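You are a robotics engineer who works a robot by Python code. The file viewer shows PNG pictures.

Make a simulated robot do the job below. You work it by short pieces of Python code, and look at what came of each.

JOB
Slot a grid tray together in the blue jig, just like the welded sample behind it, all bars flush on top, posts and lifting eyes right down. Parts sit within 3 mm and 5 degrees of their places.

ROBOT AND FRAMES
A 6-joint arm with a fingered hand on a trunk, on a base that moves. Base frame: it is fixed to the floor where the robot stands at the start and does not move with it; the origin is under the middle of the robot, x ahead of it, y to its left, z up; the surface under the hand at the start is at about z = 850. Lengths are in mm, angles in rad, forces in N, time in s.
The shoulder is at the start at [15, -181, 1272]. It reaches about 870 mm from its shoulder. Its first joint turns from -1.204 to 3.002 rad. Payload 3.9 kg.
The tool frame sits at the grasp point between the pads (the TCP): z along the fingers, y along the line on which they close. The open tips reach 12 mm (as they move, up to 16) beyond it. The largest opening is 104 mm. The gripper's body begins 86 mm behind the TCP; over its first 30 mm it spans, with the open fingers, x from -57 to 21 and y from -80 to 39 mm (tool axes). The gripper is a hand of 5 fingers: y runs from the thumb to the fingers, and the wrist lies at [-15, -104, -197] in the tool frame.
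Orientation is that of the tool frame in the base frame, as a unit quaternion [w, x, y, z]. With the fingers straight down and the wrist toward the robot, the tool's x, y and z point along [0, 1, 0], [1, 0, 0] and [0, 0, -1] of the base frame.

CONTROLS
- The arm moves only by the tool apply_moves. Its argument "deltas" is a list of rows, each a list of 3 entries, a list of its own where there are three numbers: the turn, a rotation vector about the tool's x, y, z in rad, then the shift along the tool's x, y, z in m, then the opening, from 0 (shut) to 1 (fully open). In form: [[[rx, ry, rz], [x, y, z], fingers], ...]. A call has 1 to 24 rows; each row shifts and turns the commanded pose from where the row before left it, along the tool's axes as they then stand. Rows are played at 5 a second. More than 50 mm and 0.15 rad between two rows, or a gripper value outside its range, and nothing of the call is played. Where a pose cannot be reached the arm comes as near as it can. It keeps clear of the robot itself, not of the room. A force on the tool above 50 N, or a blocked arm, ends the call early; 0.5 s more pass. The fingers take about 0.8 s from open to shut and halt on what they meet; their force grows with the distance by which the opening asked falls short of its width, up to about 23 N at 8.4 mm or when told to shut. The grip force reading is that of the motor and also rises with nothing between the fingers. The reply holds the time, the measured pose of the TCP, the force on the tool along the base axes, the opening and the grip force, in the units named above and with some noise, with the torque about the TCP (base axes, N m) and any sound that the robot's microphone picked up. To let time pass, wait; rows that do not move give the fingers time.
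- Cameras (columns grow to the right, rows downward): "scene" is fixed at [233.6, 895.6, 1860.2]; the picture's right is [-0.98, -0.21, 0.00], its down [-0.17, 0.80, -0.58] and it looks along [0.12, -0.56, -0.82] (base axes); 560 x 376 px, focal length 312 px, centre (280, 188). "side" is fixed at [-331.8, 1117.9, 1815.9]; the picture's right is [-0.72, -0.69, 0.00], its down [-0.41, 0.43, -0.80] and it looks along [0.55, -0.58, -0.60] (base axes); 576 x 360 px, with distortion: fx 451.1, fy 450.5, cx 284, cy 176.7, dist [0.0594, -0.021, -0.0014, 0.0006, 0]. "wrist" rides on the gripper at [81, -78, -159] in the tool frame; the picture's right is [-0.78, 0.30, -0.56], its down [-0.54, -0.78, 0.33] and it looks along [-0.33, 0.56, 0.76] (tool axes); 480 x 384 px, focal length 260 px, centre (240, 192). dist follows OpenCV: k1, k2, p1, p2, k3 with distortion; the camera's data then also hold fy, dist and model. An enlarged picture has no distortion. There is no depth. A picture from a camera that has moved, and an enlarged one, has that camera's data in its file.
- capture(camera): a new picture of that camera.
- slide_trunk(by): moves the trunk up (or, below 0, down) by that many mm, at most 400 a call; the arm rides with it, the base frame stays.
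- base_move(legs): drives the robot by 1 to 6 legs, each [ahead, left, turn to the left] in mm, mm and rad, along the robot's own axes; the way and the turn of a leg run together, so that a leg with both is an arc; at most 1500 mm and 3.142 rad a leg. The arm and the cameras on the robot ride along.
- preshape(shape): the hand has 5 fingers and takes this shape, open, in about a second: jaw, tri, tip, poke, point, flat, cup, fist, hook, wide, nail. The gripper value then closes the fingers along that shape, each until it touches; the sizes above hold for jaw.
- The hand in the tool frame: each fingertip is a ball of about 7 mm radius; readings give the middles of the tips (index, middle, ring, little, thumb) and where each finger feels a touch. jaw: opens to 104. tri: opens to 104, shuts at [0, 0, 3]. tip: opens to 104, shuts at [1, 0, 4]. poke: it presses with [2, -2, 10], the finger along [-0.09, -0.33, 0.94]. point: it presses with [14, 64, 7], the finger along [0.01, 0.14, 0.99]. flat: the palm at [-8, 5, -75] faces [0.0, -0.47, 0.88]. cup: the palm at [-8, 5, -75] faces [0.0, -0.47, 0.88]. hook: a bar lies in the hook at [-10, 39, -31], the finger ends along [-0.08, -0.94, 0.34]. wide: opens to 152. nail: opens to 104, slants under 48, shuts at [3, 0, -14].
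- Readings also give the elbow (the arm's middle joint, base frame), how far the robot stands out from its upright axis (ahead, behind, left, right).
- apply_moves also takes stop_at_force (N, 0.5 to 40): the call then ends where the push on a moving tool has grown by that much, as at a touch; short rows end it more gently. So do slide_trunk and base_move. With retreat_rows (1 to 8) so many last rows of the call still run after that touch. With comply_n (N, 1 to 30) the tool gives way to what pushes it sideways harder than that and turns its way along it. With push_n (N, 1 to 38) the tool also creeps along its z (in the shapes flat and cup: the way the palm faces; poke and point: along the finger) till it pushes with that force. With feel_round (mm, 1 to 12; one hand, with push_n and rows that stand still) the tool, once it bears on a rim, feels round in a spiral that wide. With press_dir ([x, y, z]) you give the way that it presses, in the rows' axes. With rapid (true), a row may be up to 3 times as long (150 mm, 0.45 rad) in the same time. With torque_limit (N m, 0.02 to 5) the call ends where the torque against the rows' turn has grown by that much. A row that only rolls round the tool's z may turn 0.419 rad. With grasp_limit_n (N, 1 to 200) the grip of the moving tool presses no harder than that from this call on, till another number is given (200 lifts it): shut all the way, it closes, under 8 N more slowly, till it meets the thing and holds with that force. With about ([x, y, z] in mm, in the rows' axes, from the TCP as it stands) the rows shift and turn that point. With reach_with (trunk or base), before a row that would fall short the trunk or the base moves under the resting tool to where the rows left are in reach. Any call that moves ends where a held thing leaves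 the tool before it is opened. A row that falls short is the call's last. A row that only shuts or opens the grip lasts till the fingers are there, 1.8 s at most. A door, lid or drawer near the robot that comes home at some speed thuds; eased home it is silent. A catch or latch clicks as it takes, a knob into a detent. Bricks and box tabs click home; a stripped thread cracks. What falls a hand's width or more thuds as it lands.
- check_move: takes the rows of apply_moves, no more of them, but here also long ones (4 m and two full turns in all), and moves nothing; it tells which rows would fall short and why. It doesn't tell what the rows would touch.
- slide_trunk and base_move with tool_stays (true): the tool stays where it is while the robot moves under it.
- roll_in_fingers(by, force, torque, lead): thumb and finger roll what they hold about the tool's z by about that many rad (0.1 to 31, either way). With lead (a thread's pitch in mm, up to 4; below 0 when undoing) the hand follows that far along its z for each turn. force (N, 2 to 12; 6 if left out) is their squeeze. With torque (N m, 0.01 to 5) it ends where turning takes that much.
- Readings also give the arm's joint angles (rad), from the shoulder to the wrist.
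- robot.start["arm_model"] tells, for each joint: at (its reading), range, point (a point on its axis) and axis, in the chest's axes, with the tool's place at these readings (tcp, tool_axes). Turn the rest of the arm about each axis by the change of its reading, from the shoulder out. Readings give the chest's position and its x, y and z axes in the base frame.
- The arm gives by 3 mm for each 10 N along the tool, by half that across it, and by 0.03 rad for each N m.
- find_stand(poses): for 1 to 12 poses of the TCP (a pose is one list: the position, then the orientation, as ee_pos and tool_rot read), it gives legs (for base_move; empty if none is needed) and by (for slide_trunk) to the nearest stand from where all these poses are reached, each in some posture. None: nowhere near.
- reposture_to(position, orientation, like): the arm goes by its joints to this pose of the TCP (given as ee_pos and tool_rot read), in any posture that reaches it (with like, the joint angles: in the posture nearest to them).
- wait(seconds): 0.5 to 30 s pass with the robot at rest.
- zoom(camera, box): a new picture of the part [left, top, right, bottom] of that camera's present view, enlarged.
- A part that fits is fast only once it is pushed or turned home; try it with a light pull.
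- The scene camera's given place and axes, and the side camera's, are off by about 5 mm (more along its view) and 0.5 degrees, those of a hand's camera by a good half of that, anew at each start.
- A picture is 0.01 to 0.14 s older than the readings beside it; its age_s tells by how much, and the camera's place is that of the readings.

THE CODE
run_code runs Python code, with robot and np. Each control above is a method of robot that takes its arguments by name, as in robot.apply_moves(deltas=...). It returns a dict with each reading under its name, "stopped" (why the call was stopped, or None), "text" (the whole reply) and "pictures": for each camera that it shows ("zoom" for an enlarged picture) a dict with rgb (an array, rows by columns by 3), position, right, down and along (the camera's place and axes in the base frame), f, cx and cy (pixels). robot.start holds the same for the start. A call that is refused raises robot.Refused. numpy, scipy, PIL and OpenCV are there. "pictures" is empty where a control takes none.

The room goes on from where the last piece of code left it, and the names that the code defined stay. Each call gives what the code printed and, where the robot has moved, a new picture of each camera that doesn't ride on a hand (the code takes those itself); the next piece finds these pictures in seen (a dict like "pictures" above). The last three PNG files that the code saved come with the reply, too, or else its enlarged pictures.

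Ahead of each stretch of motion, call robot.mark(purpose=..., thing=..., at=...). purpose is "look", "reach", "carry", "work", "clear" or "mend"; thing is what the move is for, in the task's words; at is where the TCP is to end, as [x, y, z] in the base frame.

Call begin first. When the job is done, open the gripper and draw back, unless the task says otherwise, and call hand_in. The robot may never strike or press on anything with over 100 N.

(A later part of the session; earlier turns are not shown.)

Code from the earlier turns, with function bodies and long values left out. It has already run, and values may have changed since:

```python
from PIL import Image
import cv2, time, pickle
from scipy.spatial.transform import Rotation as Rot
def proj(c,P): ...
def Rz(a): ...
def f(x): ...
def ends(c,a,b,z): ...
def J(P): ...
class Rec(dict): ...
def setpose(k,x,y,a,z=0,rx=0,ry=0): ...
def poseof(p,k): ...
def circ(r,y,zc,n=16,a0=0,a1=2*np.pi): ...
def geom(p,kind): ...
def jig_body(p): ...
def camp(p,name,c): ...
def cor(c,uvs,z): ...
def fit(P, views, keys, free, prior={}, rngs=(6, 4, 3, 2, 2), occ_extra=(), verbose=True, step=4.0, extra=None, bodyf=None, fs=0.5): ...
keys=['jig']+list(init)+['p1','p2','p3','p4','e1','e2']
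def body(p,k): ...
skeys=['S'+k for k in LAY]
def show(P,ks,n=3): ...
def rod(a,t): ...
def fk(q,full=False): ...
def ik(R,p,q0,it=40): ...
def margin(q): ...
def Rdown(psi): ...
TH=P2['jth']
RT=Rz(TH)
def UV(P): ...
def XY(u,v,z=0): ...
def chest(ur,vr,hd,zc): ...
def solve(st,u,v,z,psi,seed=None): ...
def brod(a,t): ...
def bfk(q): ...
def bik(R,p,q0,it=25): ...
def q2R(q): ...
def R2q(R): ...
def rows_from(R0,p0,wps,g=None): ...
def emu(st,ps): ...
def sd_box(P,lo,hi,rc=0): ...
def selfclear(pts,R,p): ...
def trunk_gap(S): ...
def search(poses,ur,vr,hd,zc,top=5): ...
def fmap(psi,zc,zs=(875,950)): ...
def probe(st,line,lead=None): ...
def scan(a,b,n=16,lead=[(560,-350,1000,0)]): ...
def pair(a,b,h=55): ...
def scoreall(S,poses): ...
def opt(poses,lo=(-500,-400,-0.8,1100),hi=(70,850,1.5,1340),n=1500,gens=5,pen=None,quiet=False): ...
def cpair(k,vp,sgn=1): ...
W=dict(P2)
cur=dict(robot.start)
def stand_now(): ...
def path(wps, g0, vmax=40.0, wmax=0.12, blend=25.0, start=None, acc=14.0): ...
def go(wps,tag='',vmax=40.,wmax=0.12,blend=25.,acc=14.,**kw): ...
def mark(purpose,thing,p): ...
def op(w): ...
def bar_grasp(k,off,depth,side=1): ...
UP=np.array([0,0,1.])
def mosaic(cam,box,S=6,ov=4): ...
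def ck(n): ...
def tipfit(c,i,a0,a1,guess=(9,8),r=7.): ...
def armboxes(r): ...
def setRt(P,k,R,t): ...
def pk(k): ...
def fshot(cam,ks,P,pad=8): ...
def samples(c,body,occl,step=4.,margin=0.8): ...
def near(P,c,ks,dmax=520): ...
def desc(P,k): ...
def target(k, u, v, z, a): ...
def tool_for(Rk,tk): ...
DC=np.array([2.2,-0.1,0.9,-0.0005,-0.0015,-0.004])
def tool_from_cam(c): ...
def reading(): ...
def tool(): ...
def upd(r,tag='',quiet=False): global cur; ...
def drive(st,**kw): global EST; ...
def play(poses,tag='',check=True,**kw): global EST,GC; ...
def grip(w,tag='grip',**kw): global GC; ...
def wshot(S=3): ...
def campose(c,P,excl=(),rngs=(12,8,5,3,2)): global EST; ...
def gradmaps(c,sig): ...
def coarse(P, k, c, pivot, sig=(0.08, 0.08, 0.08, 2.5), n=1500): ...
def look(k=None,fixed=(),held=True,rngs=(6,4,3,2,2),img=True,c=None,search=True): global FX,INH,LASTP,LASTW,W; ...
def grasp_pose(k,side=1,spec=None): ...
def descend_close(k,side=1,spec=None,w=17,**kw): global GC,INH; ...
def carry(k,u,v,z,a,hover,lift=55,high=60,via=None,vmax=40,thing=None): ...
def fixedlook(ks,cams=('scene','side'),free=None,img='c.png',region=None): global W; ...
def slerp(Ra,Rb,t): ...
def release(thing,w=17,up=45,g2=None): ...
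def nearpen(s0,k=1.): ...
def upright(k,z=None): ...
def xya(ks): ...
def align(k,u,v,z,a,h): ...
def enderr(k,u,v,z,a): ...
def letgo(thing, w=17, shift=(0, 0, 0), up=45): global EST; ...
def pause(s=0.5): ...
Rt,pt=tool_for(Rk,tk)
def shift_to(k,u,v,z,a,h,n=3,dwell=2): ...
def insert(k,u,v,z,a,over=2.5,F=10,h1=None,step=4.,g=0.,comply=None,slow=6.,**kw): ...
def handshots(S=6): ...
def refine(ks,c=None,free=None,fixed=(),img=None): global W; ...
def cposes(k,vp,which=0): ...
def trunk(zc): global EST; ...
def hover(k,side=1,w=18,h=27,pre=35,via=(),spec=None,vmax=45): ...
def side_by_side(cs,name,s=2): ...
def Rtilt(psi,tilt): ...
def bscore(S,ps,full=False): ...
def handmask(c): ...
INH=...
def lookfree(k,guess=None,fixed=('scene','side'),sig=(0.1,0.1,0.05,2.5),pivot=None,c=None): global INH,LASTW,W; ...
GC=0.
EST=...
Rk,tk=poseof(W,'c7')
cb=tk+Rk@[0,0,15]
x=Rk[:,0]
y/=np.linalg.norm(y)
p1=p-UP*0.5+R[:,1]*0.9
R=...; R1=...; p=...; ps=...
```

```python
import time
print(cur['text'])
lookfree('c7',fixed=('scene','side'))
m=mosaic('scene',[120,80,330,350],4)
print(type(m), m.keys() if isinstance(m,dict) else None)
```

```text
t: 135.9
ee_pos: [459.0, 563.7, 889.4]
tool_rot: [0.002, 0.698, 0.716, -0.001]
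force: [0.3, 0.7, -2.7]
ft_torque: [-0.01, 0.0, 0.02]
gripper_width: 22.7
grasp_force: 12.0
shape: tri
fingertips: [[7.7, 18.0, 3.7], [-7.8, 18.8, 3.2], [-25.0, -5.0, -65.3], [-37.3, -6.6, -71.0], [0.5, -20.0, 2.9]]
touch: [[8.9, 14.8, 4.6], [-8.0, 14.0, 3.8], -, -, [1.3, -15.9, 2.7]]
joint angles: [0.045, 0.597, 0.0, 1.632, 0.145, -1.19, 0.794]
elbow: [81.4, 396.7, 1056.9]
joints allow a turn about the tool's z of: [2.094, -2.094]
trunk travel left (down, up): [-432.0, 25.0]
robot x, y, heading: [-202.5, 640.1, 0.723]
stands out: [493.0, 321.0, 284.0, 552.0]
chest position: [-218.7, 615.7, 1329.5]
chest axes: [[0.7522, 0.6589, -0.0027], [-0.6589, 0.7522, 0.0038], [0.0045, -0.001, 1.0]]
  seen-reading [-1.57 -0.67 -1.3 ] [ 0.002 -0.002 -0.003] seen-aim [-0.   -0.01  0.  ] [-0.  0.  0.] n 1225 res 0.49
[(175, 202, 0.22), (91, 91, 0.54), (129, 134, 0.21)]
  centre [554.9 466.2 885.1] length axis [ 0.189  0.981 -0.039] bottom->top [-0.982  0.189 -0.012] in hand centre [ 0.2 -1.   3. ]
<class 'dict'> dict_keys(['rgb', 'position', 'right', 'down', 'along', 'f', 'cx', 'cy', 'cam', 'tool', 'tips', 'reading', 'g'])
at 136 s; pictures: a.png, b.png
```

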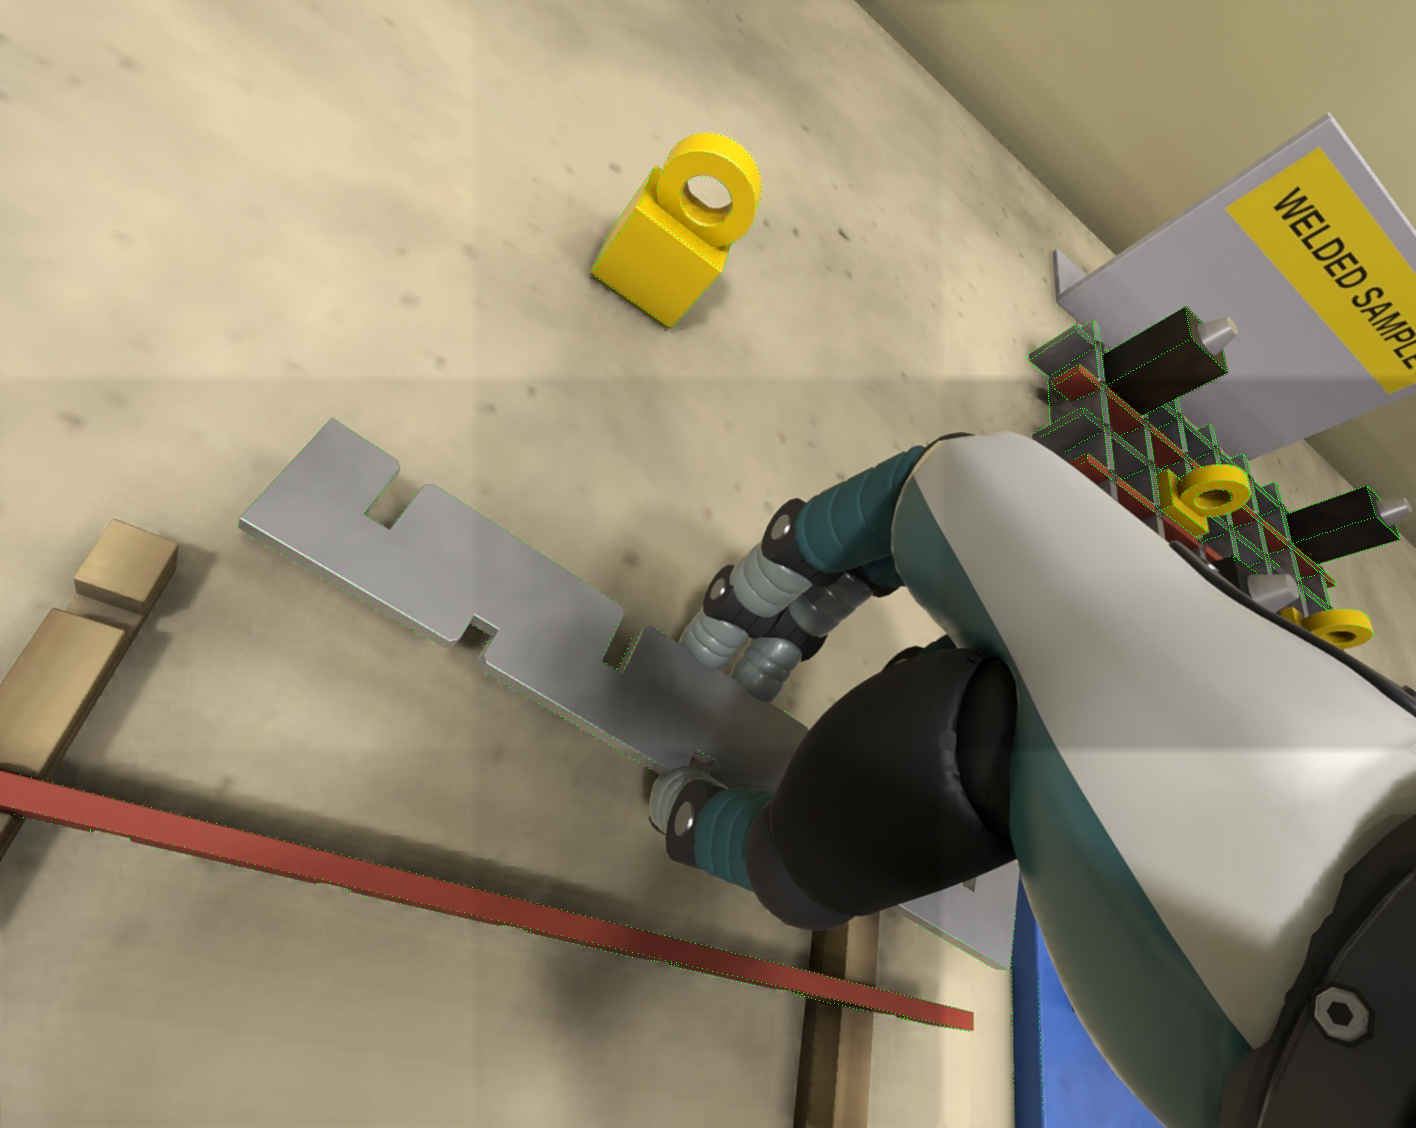

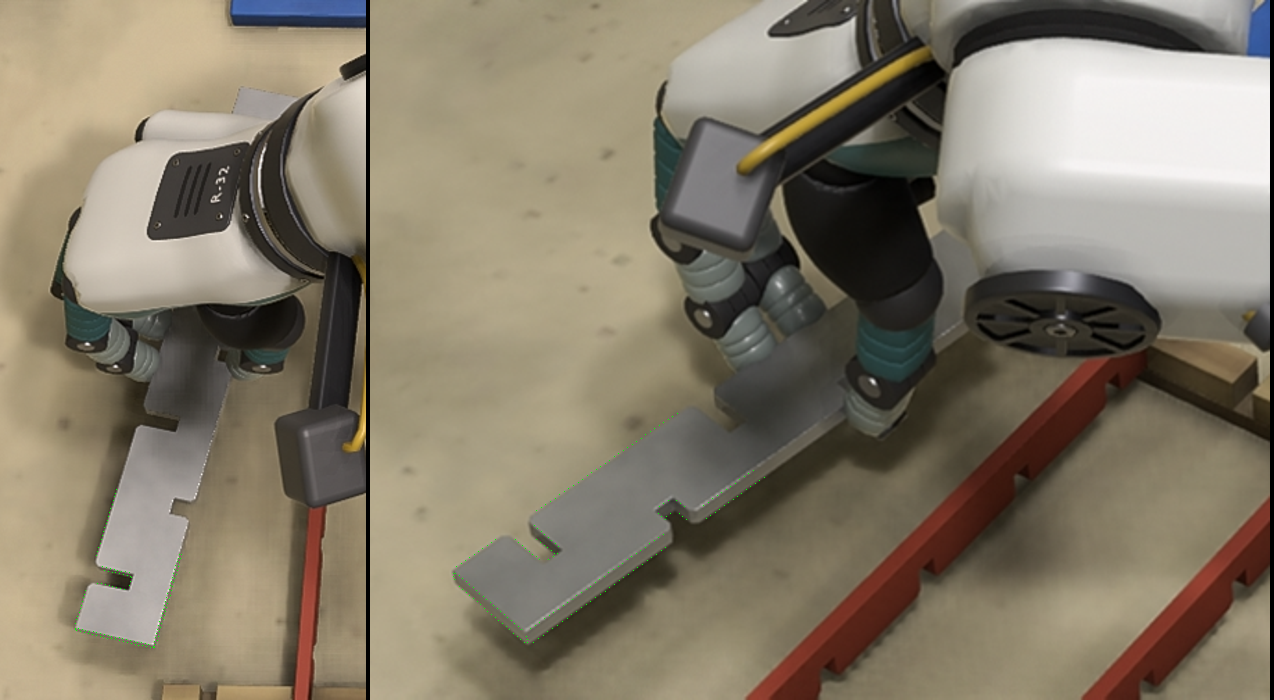

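```python
X=np.array([XY(u,v,z) for u in(300,570) for v in(360,630) for z in(850,880)])
ims=[]
for cam in('scene','side'):
    uv=proj(robot.start['pictures'][cam],X); c=mosaic(cam,[uv[:,0].min(),uv[:,1].min(),uv[:,0].max(),uv[:,1].max()],6)
    im=cv2.resize(c['rgb'],None,fx=1.5,fy=1.5,interpolation=cv2.INTER_CUBIC); Image.fromarray(im).save(cam+'.png')
print([k for k in W if 'rail' in k or k.startswith('R')])
```

```text
[]
at 136 s; pictures: scene.png, side.png
```

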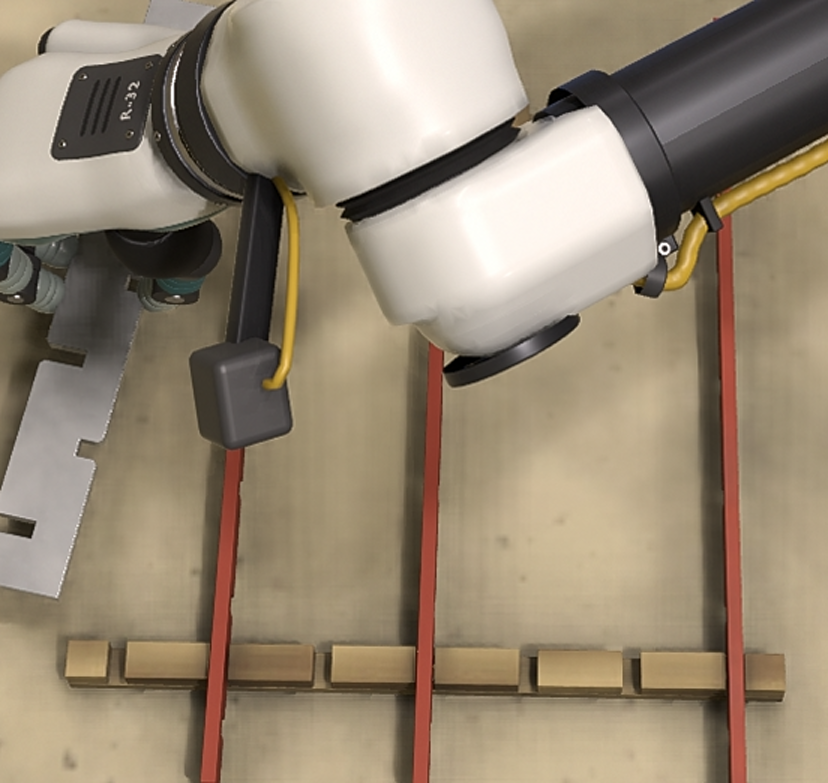

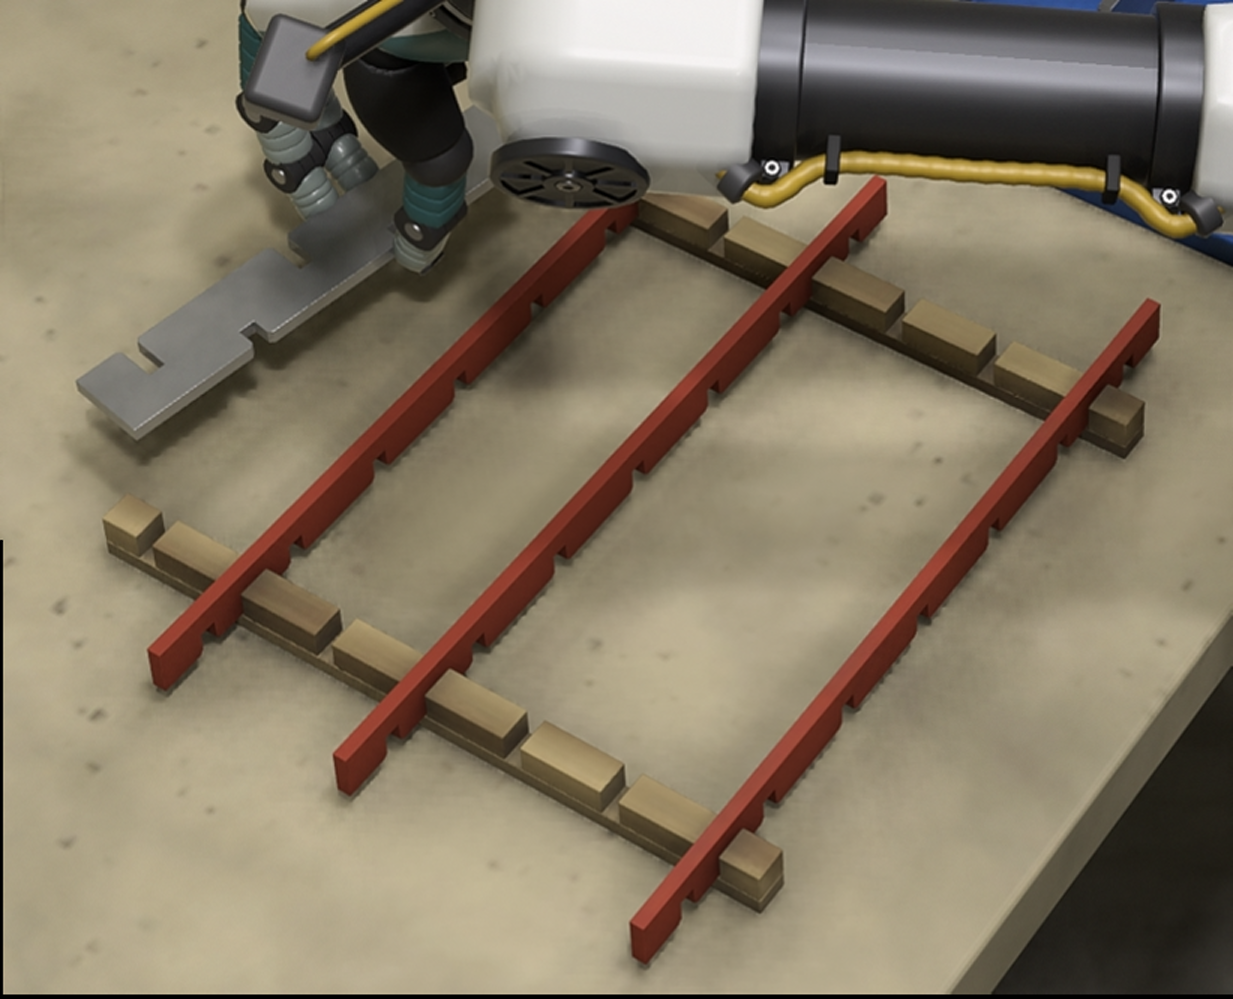

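```python
S=stand_now(); print(S)
for ps in [(396,492,871,0.),(396,492,900,0.),(392,492,872,0,0.4),(395,492,880,0,0.78),(420,492,884,0,0.78),(420,492,930,0,0.6),(420,492,940,0.3,0.)]:
    print(ps,np.round(bscore(S[None],ps),3))
def flatpose(u,v,zc):
    x=XY(0,1,0); z=XY(-1,0,0); Rk=np.stack([x,np.cross(z,x),z],1); return Rk,XY(u,v,zc)-Rk@[0,0,15]
Rt,pt=tool_for(*flatpose(395.5,492,867.5)); R,p=tool()
print(UV(pt),(Rot.from_matrix(Rt@Rdown(TH).T).as_rotvec()@RT))
mark('mend','cross bar that lay flat',pt)
ps=path([(slerp(R,Rt,0.15),XY(540,470,903),0),(Rt,XY(410,491,903),0),(Rt,pt+UP*9,0)],0,vmax=30,acc=9,blend=14)
print(len(ps)); print(np.array([UV(q[1]) for q in ps]).round(1))
play(ps+[ps[-1]],'carry flat')
print(cur['fingertips'],cur['touch'])
R,p=tool(); lookfree('c7',(R@INH[0],p+R@INH[1]),fixed=('scene','side'))
```

```text
[ -77.545  666.874    0.532 1329.5  ]
Traceback (most recent call last):
  File "code70", line 3, in <module>
    print(ps,np.round(bscore(S[None],ps),3))
             ~~~~~~~~^^^^^^^^^^^^^^^^^^^^^^
ValueError: setting an array element with a sequence. The requested array has an inhomogeneous shape after 2 dimensions. The detected shape was (2, 1) + inhomogeneous part.
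at 136 s; pictures: none, as the robot has not moved
```

```python
for ps in [(396,492,871,0.),(396,492,900,0.),(392,492,872,0,0.4),(395,492,880,0,0.78),(420,492,884,0,0.78),(420,492,930,0,0.6),(420,492,940,0.3,0.)]:
    print(ps,bscore(S[None],ps,True))
def flatpose(u,v,zc):
    x=XY(0,1,0); z=XY(-1,0,0); Rk=np.stack([x,np.cross(z,x),z],1); return Rk,XY(u,v,zc)-Rk@[0,0,15]
Rt,pt=tool_for(*flatpose(395.5,492,867.5)); R,p=tool()
print(UV(pt),(Rot.from_matrix(Rt@Rdown(TH).T).as_rotvec()@RT))
ps=path([(slerp(R,Rt,0.15),XY(540,470,903),0),(Rt,XY(410,491,903),0),(Rt,pt+UP*9,0)],0,vmax=30,acc=9,blend=14)
print(len(ps)); print(np.array([UV(q[1]) for q in ps]).round(1))
print(robot.check_move(deltas=rows_from(R,p,ps+[(Rtilt(0,0.4),XY(392,492,872),0),(Rtilt(0,0.78),XY(395,492,880),0),(Rtilt(0,0.78),XY(420,492,884),0),(Rtilt(0,0.6),XY(420,492,930),0)]))['text'])
```

```text
(396, 492, 871, 0.0) (array([0.423]), array([[-0.479,  0.64 ,  0.   ,  2.091,  0.029, -1.098,  0.979]]), array([108.325]), array([0.244]), array([[[  37.5  , -110.2  ,    1.2  ],
        [  37.425, -179.9  ,    1.293],
        [ -57.939, -377.727, -248.109],
        [  38.303, -364.47 , -277.75 ],
        [ 251.953, -353.761, -255.662],
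        [ 281.447, -370.654, -298.95 ]]]))
(396, 492, 900, 0.0) (array([0.337]), array([[-0.519,  0.763,  0.   ,  2.176,  0.076, -1.149,  1.079]]), array([128.864]), array([0.172]), array([[[  37.5  , -110.2  ,    1.2  ],
        [  37.426, -179.9  ,    1.296],
        [ -54.892, -408.79 , -221.231],
        [  40.24 , -387.638, -249.851],
        [ 251.338, -353.734, -226.669],
        [ 280.835, -370.622, -269.956]]]))
(392, 492, 872, 0, 0.4) (array([0.451]), array([[-0.626,  0.473,  0.   ,  1.949, -0.713, -0.683,  1.4  ]]), array([84.19]), array([0.218]), array([[[  37.5  , -110.2  ,    1.2  ],
        [  37.428, -179.9  ,    1.303],
        [-110.527, -330.804, -255.15 ],
        [ -24.163, -327.194, -308.488],
        [ 190.619, -317.023, -312.282],
        [ 232.256, -341.229, -338.918]]]))
(395, 492, 880, 0, 0.78) (array([0.418]), array([[-0.644,  0.483,  0.   ,  1.702, -1.618, -0.69 ,  2.274]]), array([77.616]), array([0.258]), array([[[  37.5  , -110.2  ,    1.2  ],
        [  37.429, -179.9  ,    1.305],
        [-114.091, -333.898, -251.198],
        [ -42.838, -341.844, -323.145],
        [ 160.192, -298.388, -379.18 ],
        [ 207.3  , -325.996, -386.081]]]))
(420, 492, 884, 0, 0.78) (array([0.48]), array([[-0.587,  0.508,  0.   ,  1.675, -1.563, -0.666,  2.24 ]]), array([90.006]), array([0.246]), array([[[  37.5  , -110.2  ,    1.2  ],
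        [  37.427, -179.9  ,    1.301],
        [ -97.423, -341.203, -256.047],
        [ -23.872, -350.866, -325.427],
        [ 181.643, -311.072, -374.714],
        [ 228.752, -338.681, -381.613]]]))
(420, 492, 930, 0, 0.6) (array([0.503]), array([[-0.649,  0.599,  0.   ,  1.973, -0.954, -0.725,  1.695]]), array([105.793]), array([0.207]), array([[[  37.5  , -110.2  ,    1.2  ],
        [  37.429, -179.9  ,    1.305],
        [-103.542, -366.698, -234.629],
        [ -17.728, -360.871, -288.656],
        [ 193.148, -318.767, -291.409],
        [ 238.474, -345.242, -307.951]]]))
(420, 492, 940, 0.3, 0.0) (array([-1.]), array([[-0.669,  1.227,  0.   ,  2.232,  0.429, -0.81 ,  1.058]]), array([186.65]), array([0.046]), array([[[  37.5  , -110.2  ,    1.2  ],
        [  37.435, -179.9  ,    1.318],
        [  34.025, -509.399,  -41.688],
        [ 100.792, -476.691, -110.89 ],
        [ 270.493, -374.664, -194.802],
        [ 300.803, -373.283, -240.72 ]]]))
[396.565 491.762 870.465] [0.037 0.009 0.022]
9
[[550.8 467.2 892.9]
 [538.  470.1 900.7]
 [514.2 474.2 903. ]
 [484.7 478.9 903. ]
 [455.2 483.7 903. ]
 [425.7 488.5 903. ]
 [406.9 491.1 895.6]
 [399.2 491.6 884.1]
 [396.6 491.8 879.5]]
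every row is in reach
fingertips at the last pose, as now bent (base frame): [[336.0, 575.0, 938.0], [339.0, 559.0, 938.0], [284.0, 531.0, 982.0], [282.0, 519.0, 986.0], [305.0, 562.0, 917.0]]
at 136 s; pictures: scene, side
```

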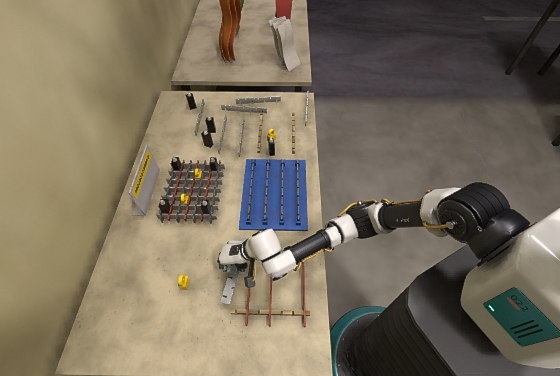

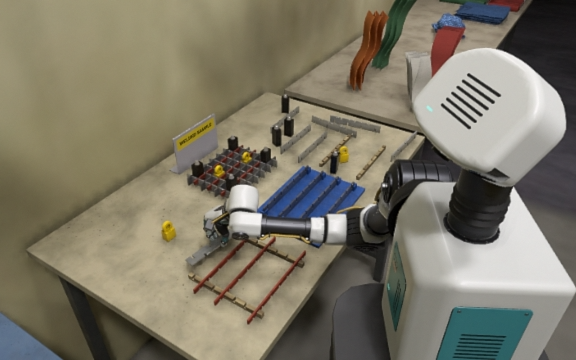

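```python
mark('mend','cross bar that lay flat',pt)
play(ps+[ps[-1]],'carry flat')
print(cur['fingertips'],cur['touch'])
R,p=tool(); lookfree('c7',(R@INH[0],p+R@INH[1]),fixed=('scene','side'))
```

```text
carry flat t 139.0 uvz [397.2 493.1 878.9] rot [0.034 0.01  0.028] F [-0.5  0.1 -1.9] T [ 0.01 -0.01 -0.02] w 23.0 12.2 stop: None []
   n 10 reading-aim [ 0.66  1.3  -0.57] [-0.003  0.001  0.005]
[[9.2, 19.0, 4.7], [-9.0, 18.6, 4.2], [-24.8, -4.4, -64.9], [-37.3, -6.6, -71.0], [0.5, -20.0, 2.9]] [[9.0, 14.5, 3.8], [-8.4, 12.6, 4.2], None, None, [1.5, -16.3, 3.3]]
  seen-reading [-1.32 -1.12  4.69] [ 0.011  0.017 -0.003] seen-aim [-0.66  0.18  4.12] [0.008 0.018 0.002] n 400 res 0.54
[(187, 207, 0.18), (145, 171, 0.35), (65, 162, 0.5)]
  centre [394.7 492.2 880. ] length axis [0.007 0.999 0.034] bottom->top [-1.     0.007  0.018] in hand centre [ 0.2 -1.1  3.7]
at 139 s; pictures: scene, side, a.png, b.png
```

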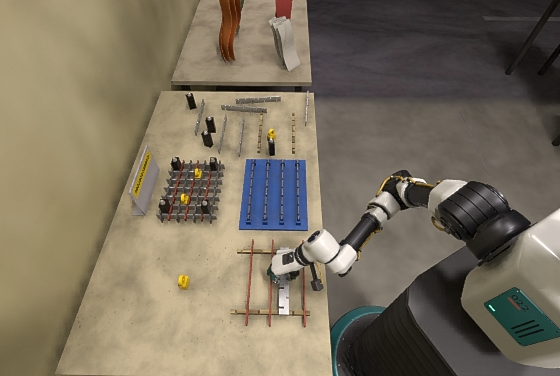

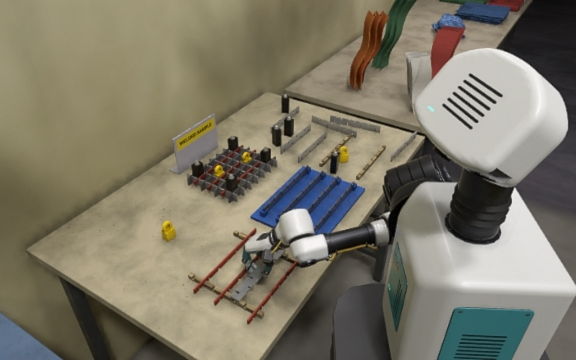

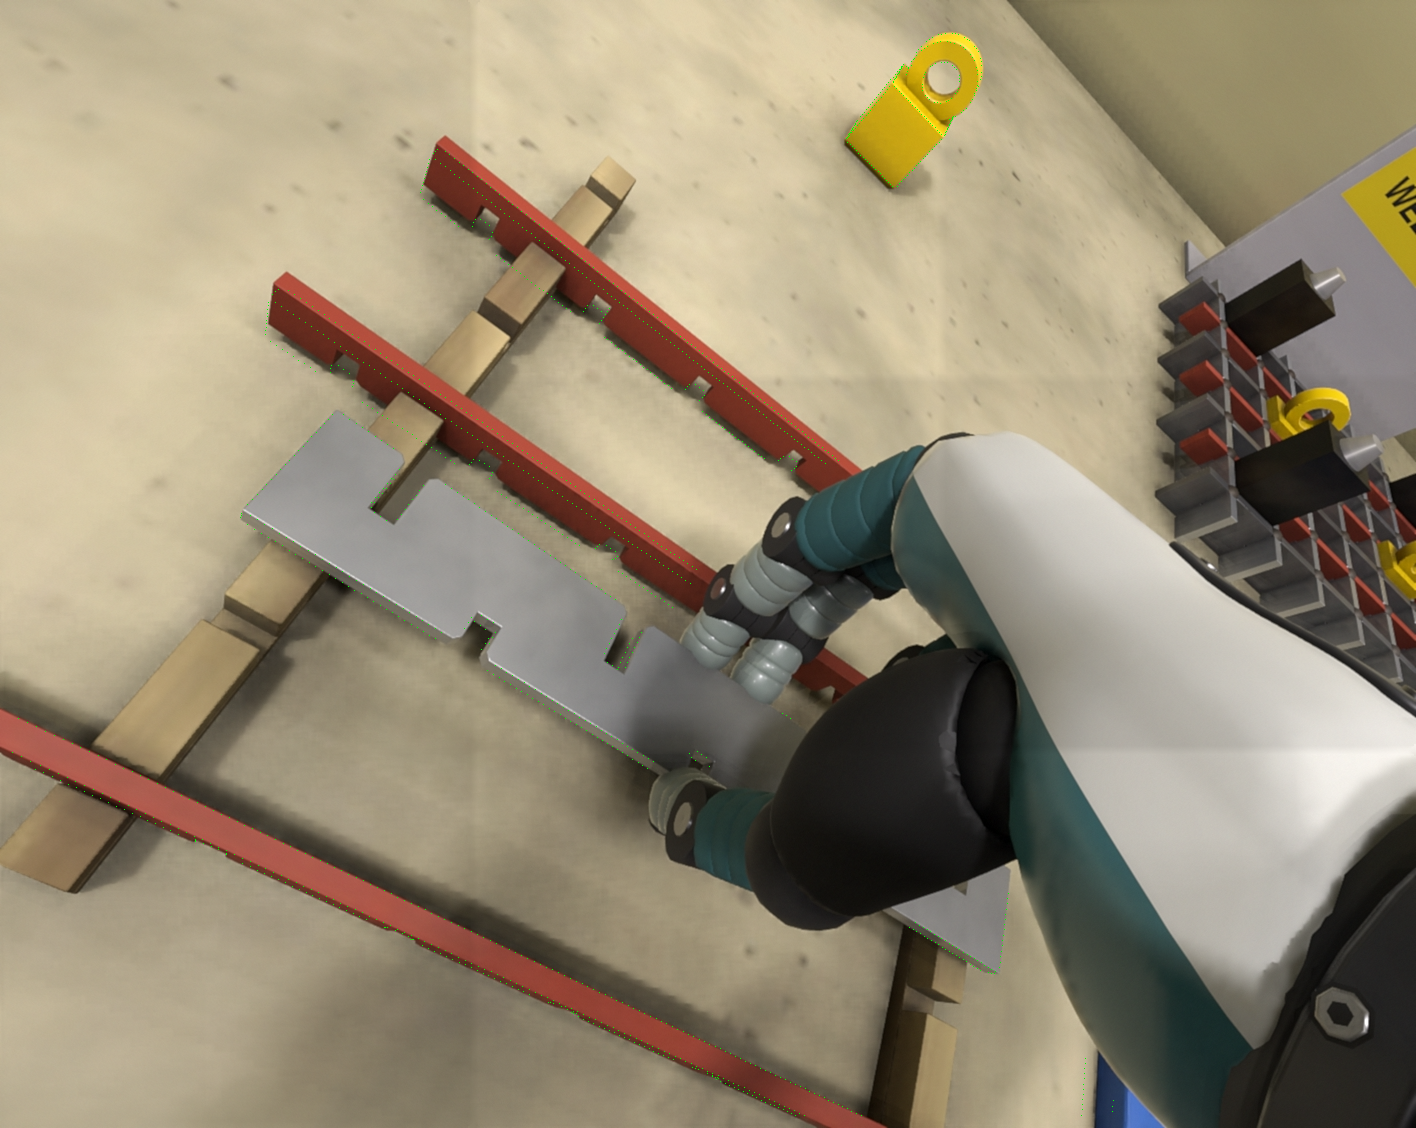

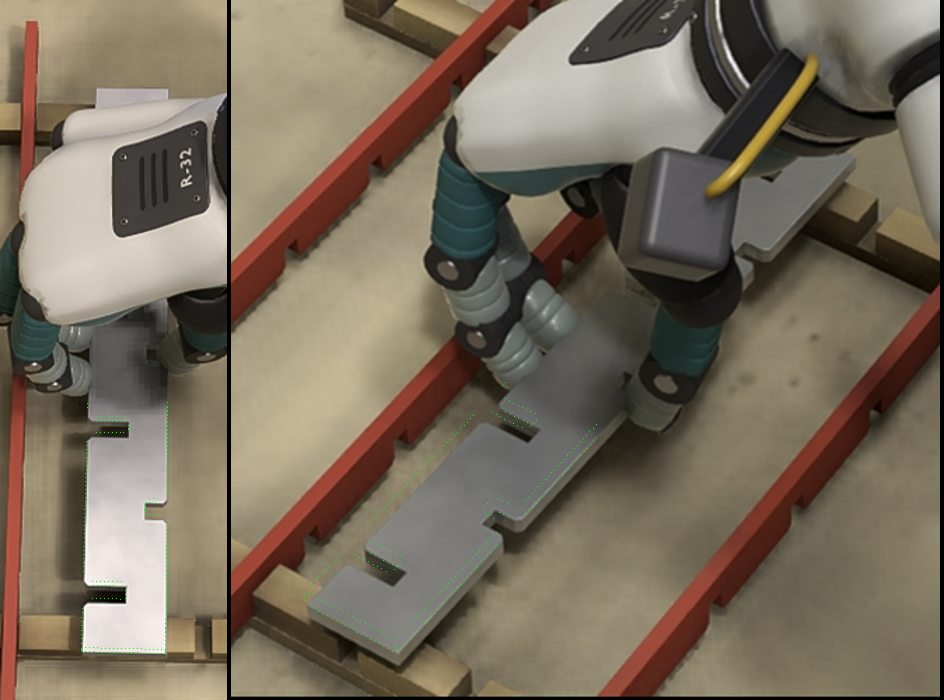

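```python
def campose(c,P,excl=(),rngs=(12,8,5,3,2),reach=760,multi=True):
    global EST
    R=c['tool'][0]; P=dict(P); d=np.r_[R@(DC[:3]*0.5),R@DC[3:]]
    for k,x in zip(ck('w'),d): P[k]=x
    ks=near(P,c,[k for k in keys if k not in excl])
    ks+=skeys if np.linalg.norm(body(P,'Sc4')[3]-c['position'])<reach else []
    pr={k:(x,2. if i<3 else 0.006) for i,(k,x) in enumerate(zip(ck('w'),d))}
    res=[]
    for rg in ([rngs,(6,4,3,2,2)] if multi else [rngs]):
        Q,sd,st=fit(P,[(lambda p:camp(p,'w',c),ks,list(excl))],ks,ck('w'),pr,rngs=rg)
        n=sum(v[0] for v in st.values()); med=sum(v[0]*v[2] for v in st.values())/max(n,1); res.append((n/(0.3+med),n,med,Q,st))
    _,n,med,P,st=max(res,key=lambda x:x[0]); globals()['LASTST']=st
    Rt,pt=tool_from_cam(camp(P,'w',c)); Re,pe=tool(); Rr,pr_=c['tool']
    print('  seen-reading',UV(pt-pr_).round(2),(Rot.from_matrix(Rt@Rr.T).as_rotvec()@RT).round(4),'seen-aim',UV(pt-pe).round(2),(Rot.from_matrix(Rt@Re.T).as_rotvec()@RT).round(4),'n',[(x[1],round(x[2],2)) for x in res])
    EST=(Rt,pt)
    return P,ks
EST=(ps[-1][0],ps[-1][1])
R,p=tool(); lookfree('c7',(R@INH[0],p+R@INH[1]),fixed=('scene','side'))
print(LASTST)
for k in('r1','r2','r3'): print(desc(W,k))
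```

```text
seen-reading [-1.04 -0.64 -0.99] [ 0.002  0.    -0.003] seen-aim [-0.38  0.66 -1.55] [-0.002  0.001  0.003] n [(1707, 0.45), (1436, 0.46)]
[(191, 205, 0.21), (199, 200, 0.18), (160, 165, 0.17)]
  centre [394.8 492.4 874.9] length axis [0.003 0.999 0.033] bottom->top [-1.     0.003  0.003] in hand centre [-0.1 -1.4  3. ]
{(0, 'r1'): (144, 149, 0.3), (0, 'r2'): (112, 120, 0.44), (0, 'r3'): (158, 162, 0.3), (0, 'e1'): (140, 152, 1.16), (0, 'Sd1'): (56, 61, 0.27), (0, 'Sd2'): (67, 70, 0.44), (0, 'Sd3'): (79, 88, 0.52), (0, 'Sd4'): (83, 100, 0.4), (0, 'Sr1'): (82, 87, 0.35), (0, 'Sr2'): (77, 83, 0.4), (0, 'Sr3'): (96, 98, 0.35), (0, 'Sc2'): (38, 41, 0.53), (0, 'Sc3'): (66, 70, 0.47), (0, 'Sc4'): (48, 50, 0.44), (0, 'Sc5'): (58, 63, 0.41), (0, 'Sc6'): (63, 64, 0.44), (0, 'Sc7'): (137, 147, 0.41), (0, 'Sp3'): (45, 54, 0.15), (0, 'Sp4'): (53, 54, 0.27), (0, 'Se1'): (87, 87, 0.47), (0, 'Se2'): (18, 18, 0.21)}
r1 u 70.08 v 350.69 z 855.50 a 1.5701 tilt 0.0000 pitch 0.0000
r2 u -0.22 v 350.93 z 855.50 a 1.5700 tilt 0.0000 pitch 0.0000
r3 u -105.06 v 350.59 z 855.50 a 1.5704 tilt 0.0000 pitch 0.0000
at 139 s; pictures: a.png, b.png
```

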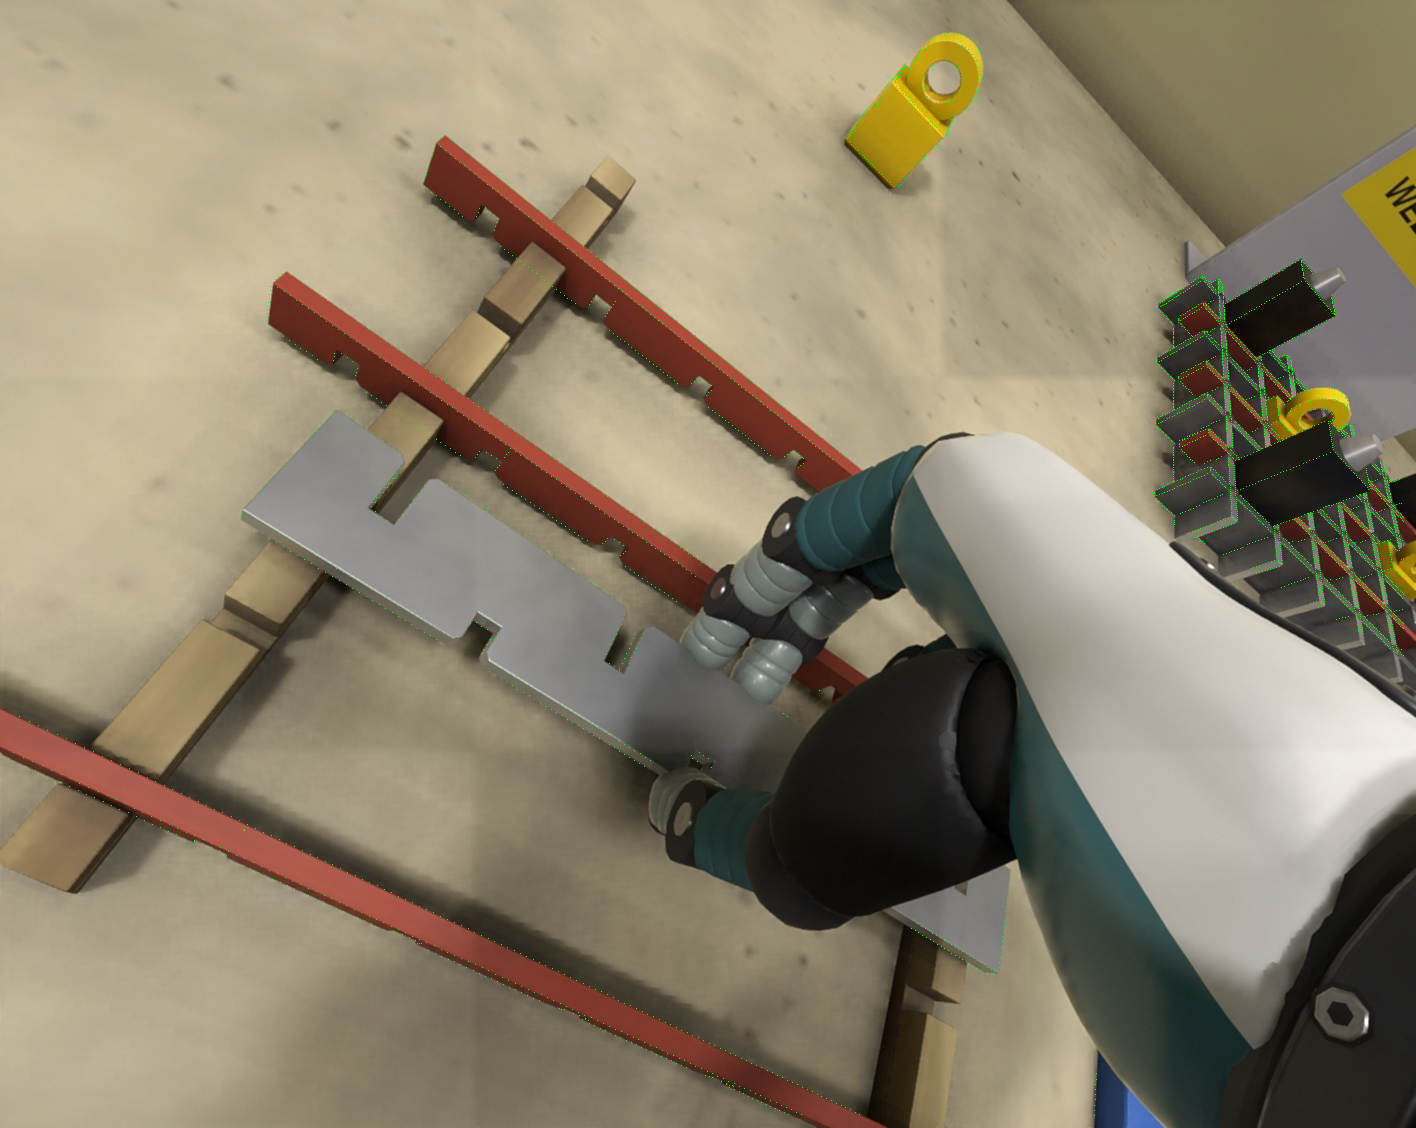

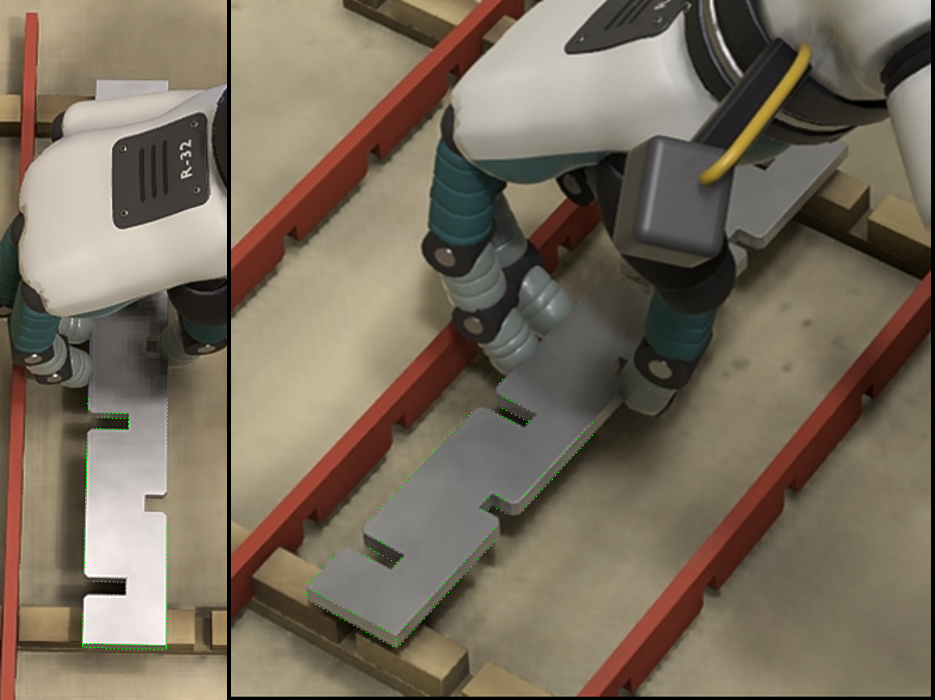

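```python
Rt,pt=tool_for(*flatpose(395.3,492,867.5)); R,p=tool()
print(UV(pt),(Rot.from_matrix(Rt@Rdown(TH).T).as_rotvec()@RT))
mark('mend','cross bar that lay flat',pt)
hs=[6,4,2.2,0.8,-0.3]
play([(slerp(R,Rt,min(1,(i+1)/2.5)),pt+UP*h,0.) for i,h in enumerate(hs)]+[(Rt,pt+UP*hs[-1],0.)]*2,'lay',stop_at_force=5)
print(cur['fingertips'],cur['touch'])
R,p=tool(); lookfree('c7',(R@INH[0],p+R@INH[1]),fixed=('scene','side'))
```

```text
[396.676 492.084 870.508] [0.002 0.007 0.028]
lay t 140.6 uvz [396.6 492.6 873.4] rot [0.008 0.009 0.025] F [-1.1 -0.3 -2.1] T [-0.08 -0.05 -0.01] w 23.8 11.7 stop: None []
   n 7 reading-aim [-0.06  0.49  3.19] [ 0.005  0.002 -0.003]
[[9.2, 18.3, 4.1], [-9.0, 18.6, 4.2], [-24.8, -4.4, -64.9], [-37.3, -6.6, -71.0], [0.1, -20.6, 3.0]] [[8.5, 13.1, 4.5], [-8.5, 13.1, 4.3], None, None, [0.2, -15.9, 3.2]]
  seen-reading [ 0.06 -0.01 -1.45] [ 0.001 -0.001 -0.   ] seen-aim [0.01 0.48 1.74] [ 0.006  0.002 -0.003] n [(1698, 0.47), (1698, 0.46)]
[(194, 207, 0.24), (196, 202, 0.1), (160, 164, 0.22)]
  centre [395.2 492.  869.1] length axis [-0.02   1.     0.008] bottom->top [-1.    -0.02   0.008] in hand centre [-0.5 -1.5  2.8]
at 141 s; pictures: scene, side, a.png, b.png
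```

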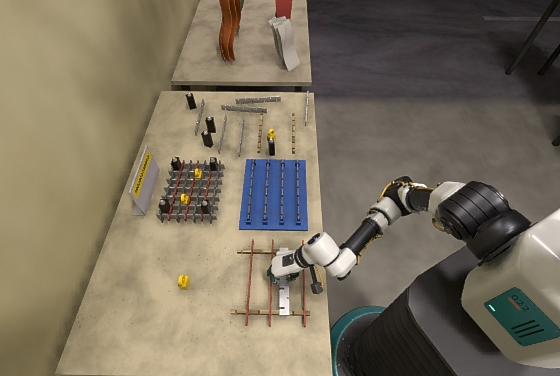

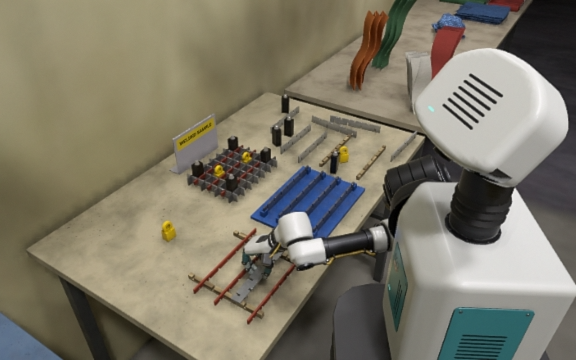

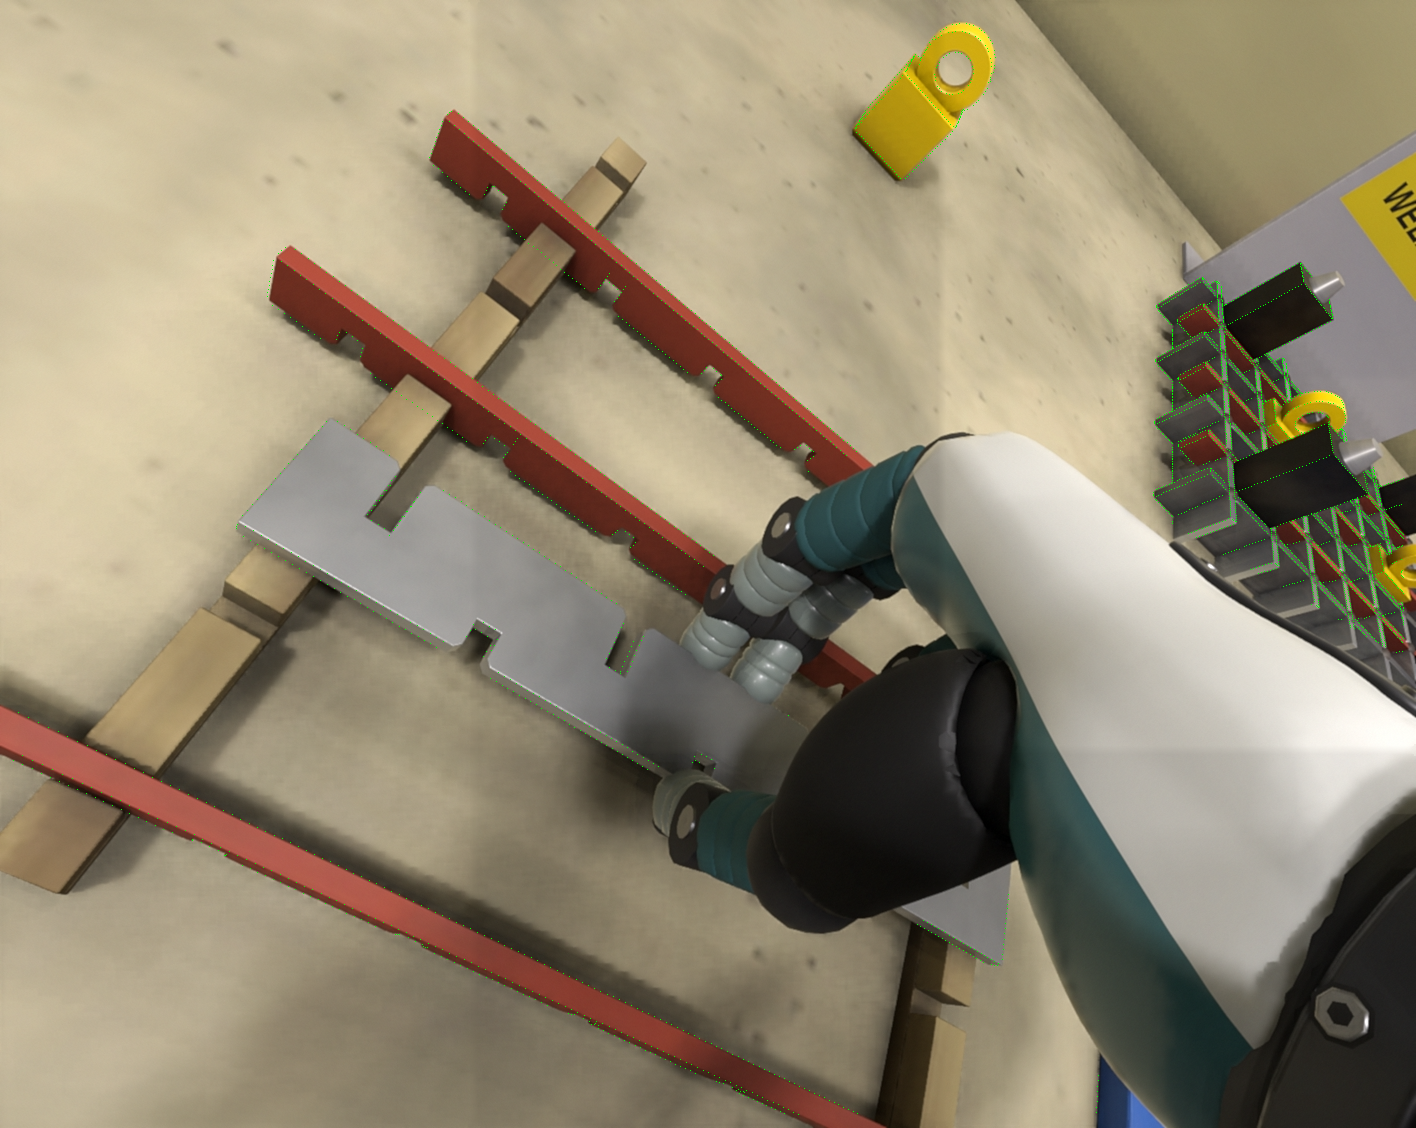

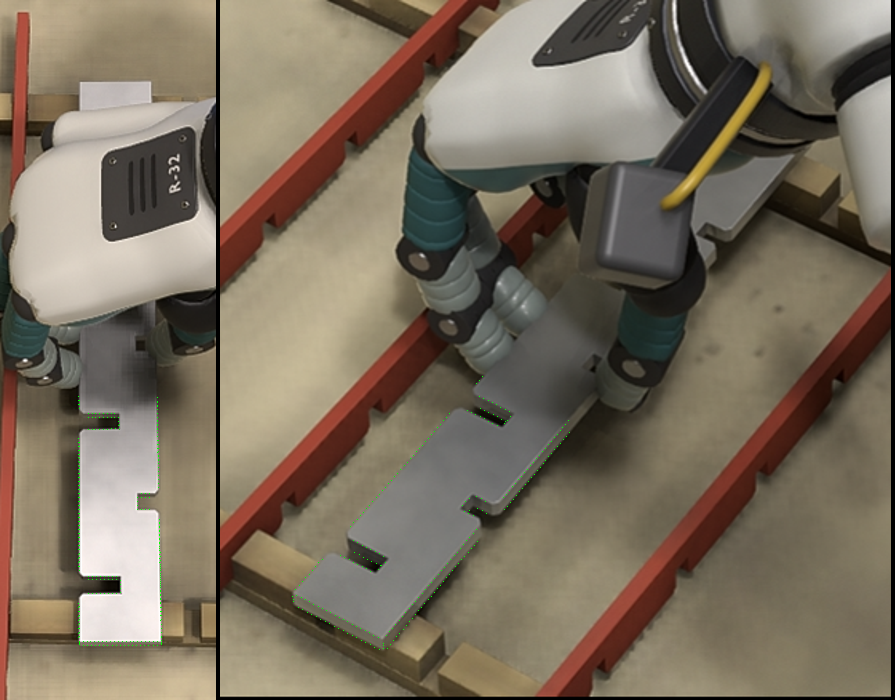

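```python
def thumb_pose(u,z,tilt,w,v=492.):
    R=Rtilt(0,tilt); return R,XY(u,v,z)-R@np.array([0.3,-(w/2+8.3),3.]),op(w)
R,p=tool(); print('thumb now',UV(p+R@np.array(cur['fingertips'][4])))
seq=[(372.3,868.3,0.04,33),(372.3,867.5,0.14,35),(372.8,866,0.27,37),(373.5,864.3,0.40,39),(375,862.8,0.53,41),(377.5,861.8,0.65,42),(380,861.4,0.74,42),(382,861.3,0.78,42)]
ps=[(R,p,op(33))]+[thumb_pose(*s) for s in seq]
print(np.array([UV(q[1]) for q in ps]).round(1))
mark('mend','cross bar that lay flat',ps[-1][1])
play(ps+[ps[-1]],'tilt')
print(cur['fingertips'],cur.get('touch'))
lookfree('c7',flatpose(399,492,868.2),fixed=('scene','side'))
R,p=tool(); print('thumb',UV(p+R@np.array(cur['fingertips'][4])),'index',UV(p+R@np.array(cur['fingertips'][0])))
```

```text
thumb now [376.061 492.177 869.116]
[[396.7 492.6 871.9]
 [397.  491.7 872.3]
 [397.4 491.7 874.1]
 [397.8 491.7 876. ]
 [397.9 491.7 877.9]
 [398.3 491.7 879.9]
 [399.  491.7 881.9]
 [399.6 491.7 883.4]
 [400.7 491.7 884. ]]
tilt t 143.5 uvz [400.5 491.3 884.5] rot [-0.005 -0.78   0.001] F [-0.3  0.2 -0.7] T [ 0.04 -0.01 -0.01] w 42.2 0.2 stop: None []
   n 10 reading-aim [-0.17 -0.4   0.46] [-0.004 -0.    -0.001]
[[8.3, 27.4, 4.3], [-9.3, 28.3, 3.9], [-25.1, -7.3, -55.6], [-36.1, -7.4, -62.1], [-0.6, -29.7, 2.7]] [None, None, None, None, [-0.1, -24.3, 1.6]]
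  seen-reading [ 0.12 -0.97 -0.44] [ 0.002  0.    -0.002] seen-aim [-0.05 -1.37  0.02] [-0.002  0.    -0.004] n [(612, 0.49), (418, 0.68)]
[(224, 236, 0.26), (210, 215, 0.19), (164, 170, 0.19)]
  centre [399.5 491.3 868.2] length axis [-0.019  1.     0.   ] bottom->top [-1.    -0.019 -0.   ] in hand centre [  1.  -12.   10.5]
thumb [381.444 489.753 861.257] index [423.208 498.583 900.244]
at 144 s; pictures: scene, side, a.png, b.png
```

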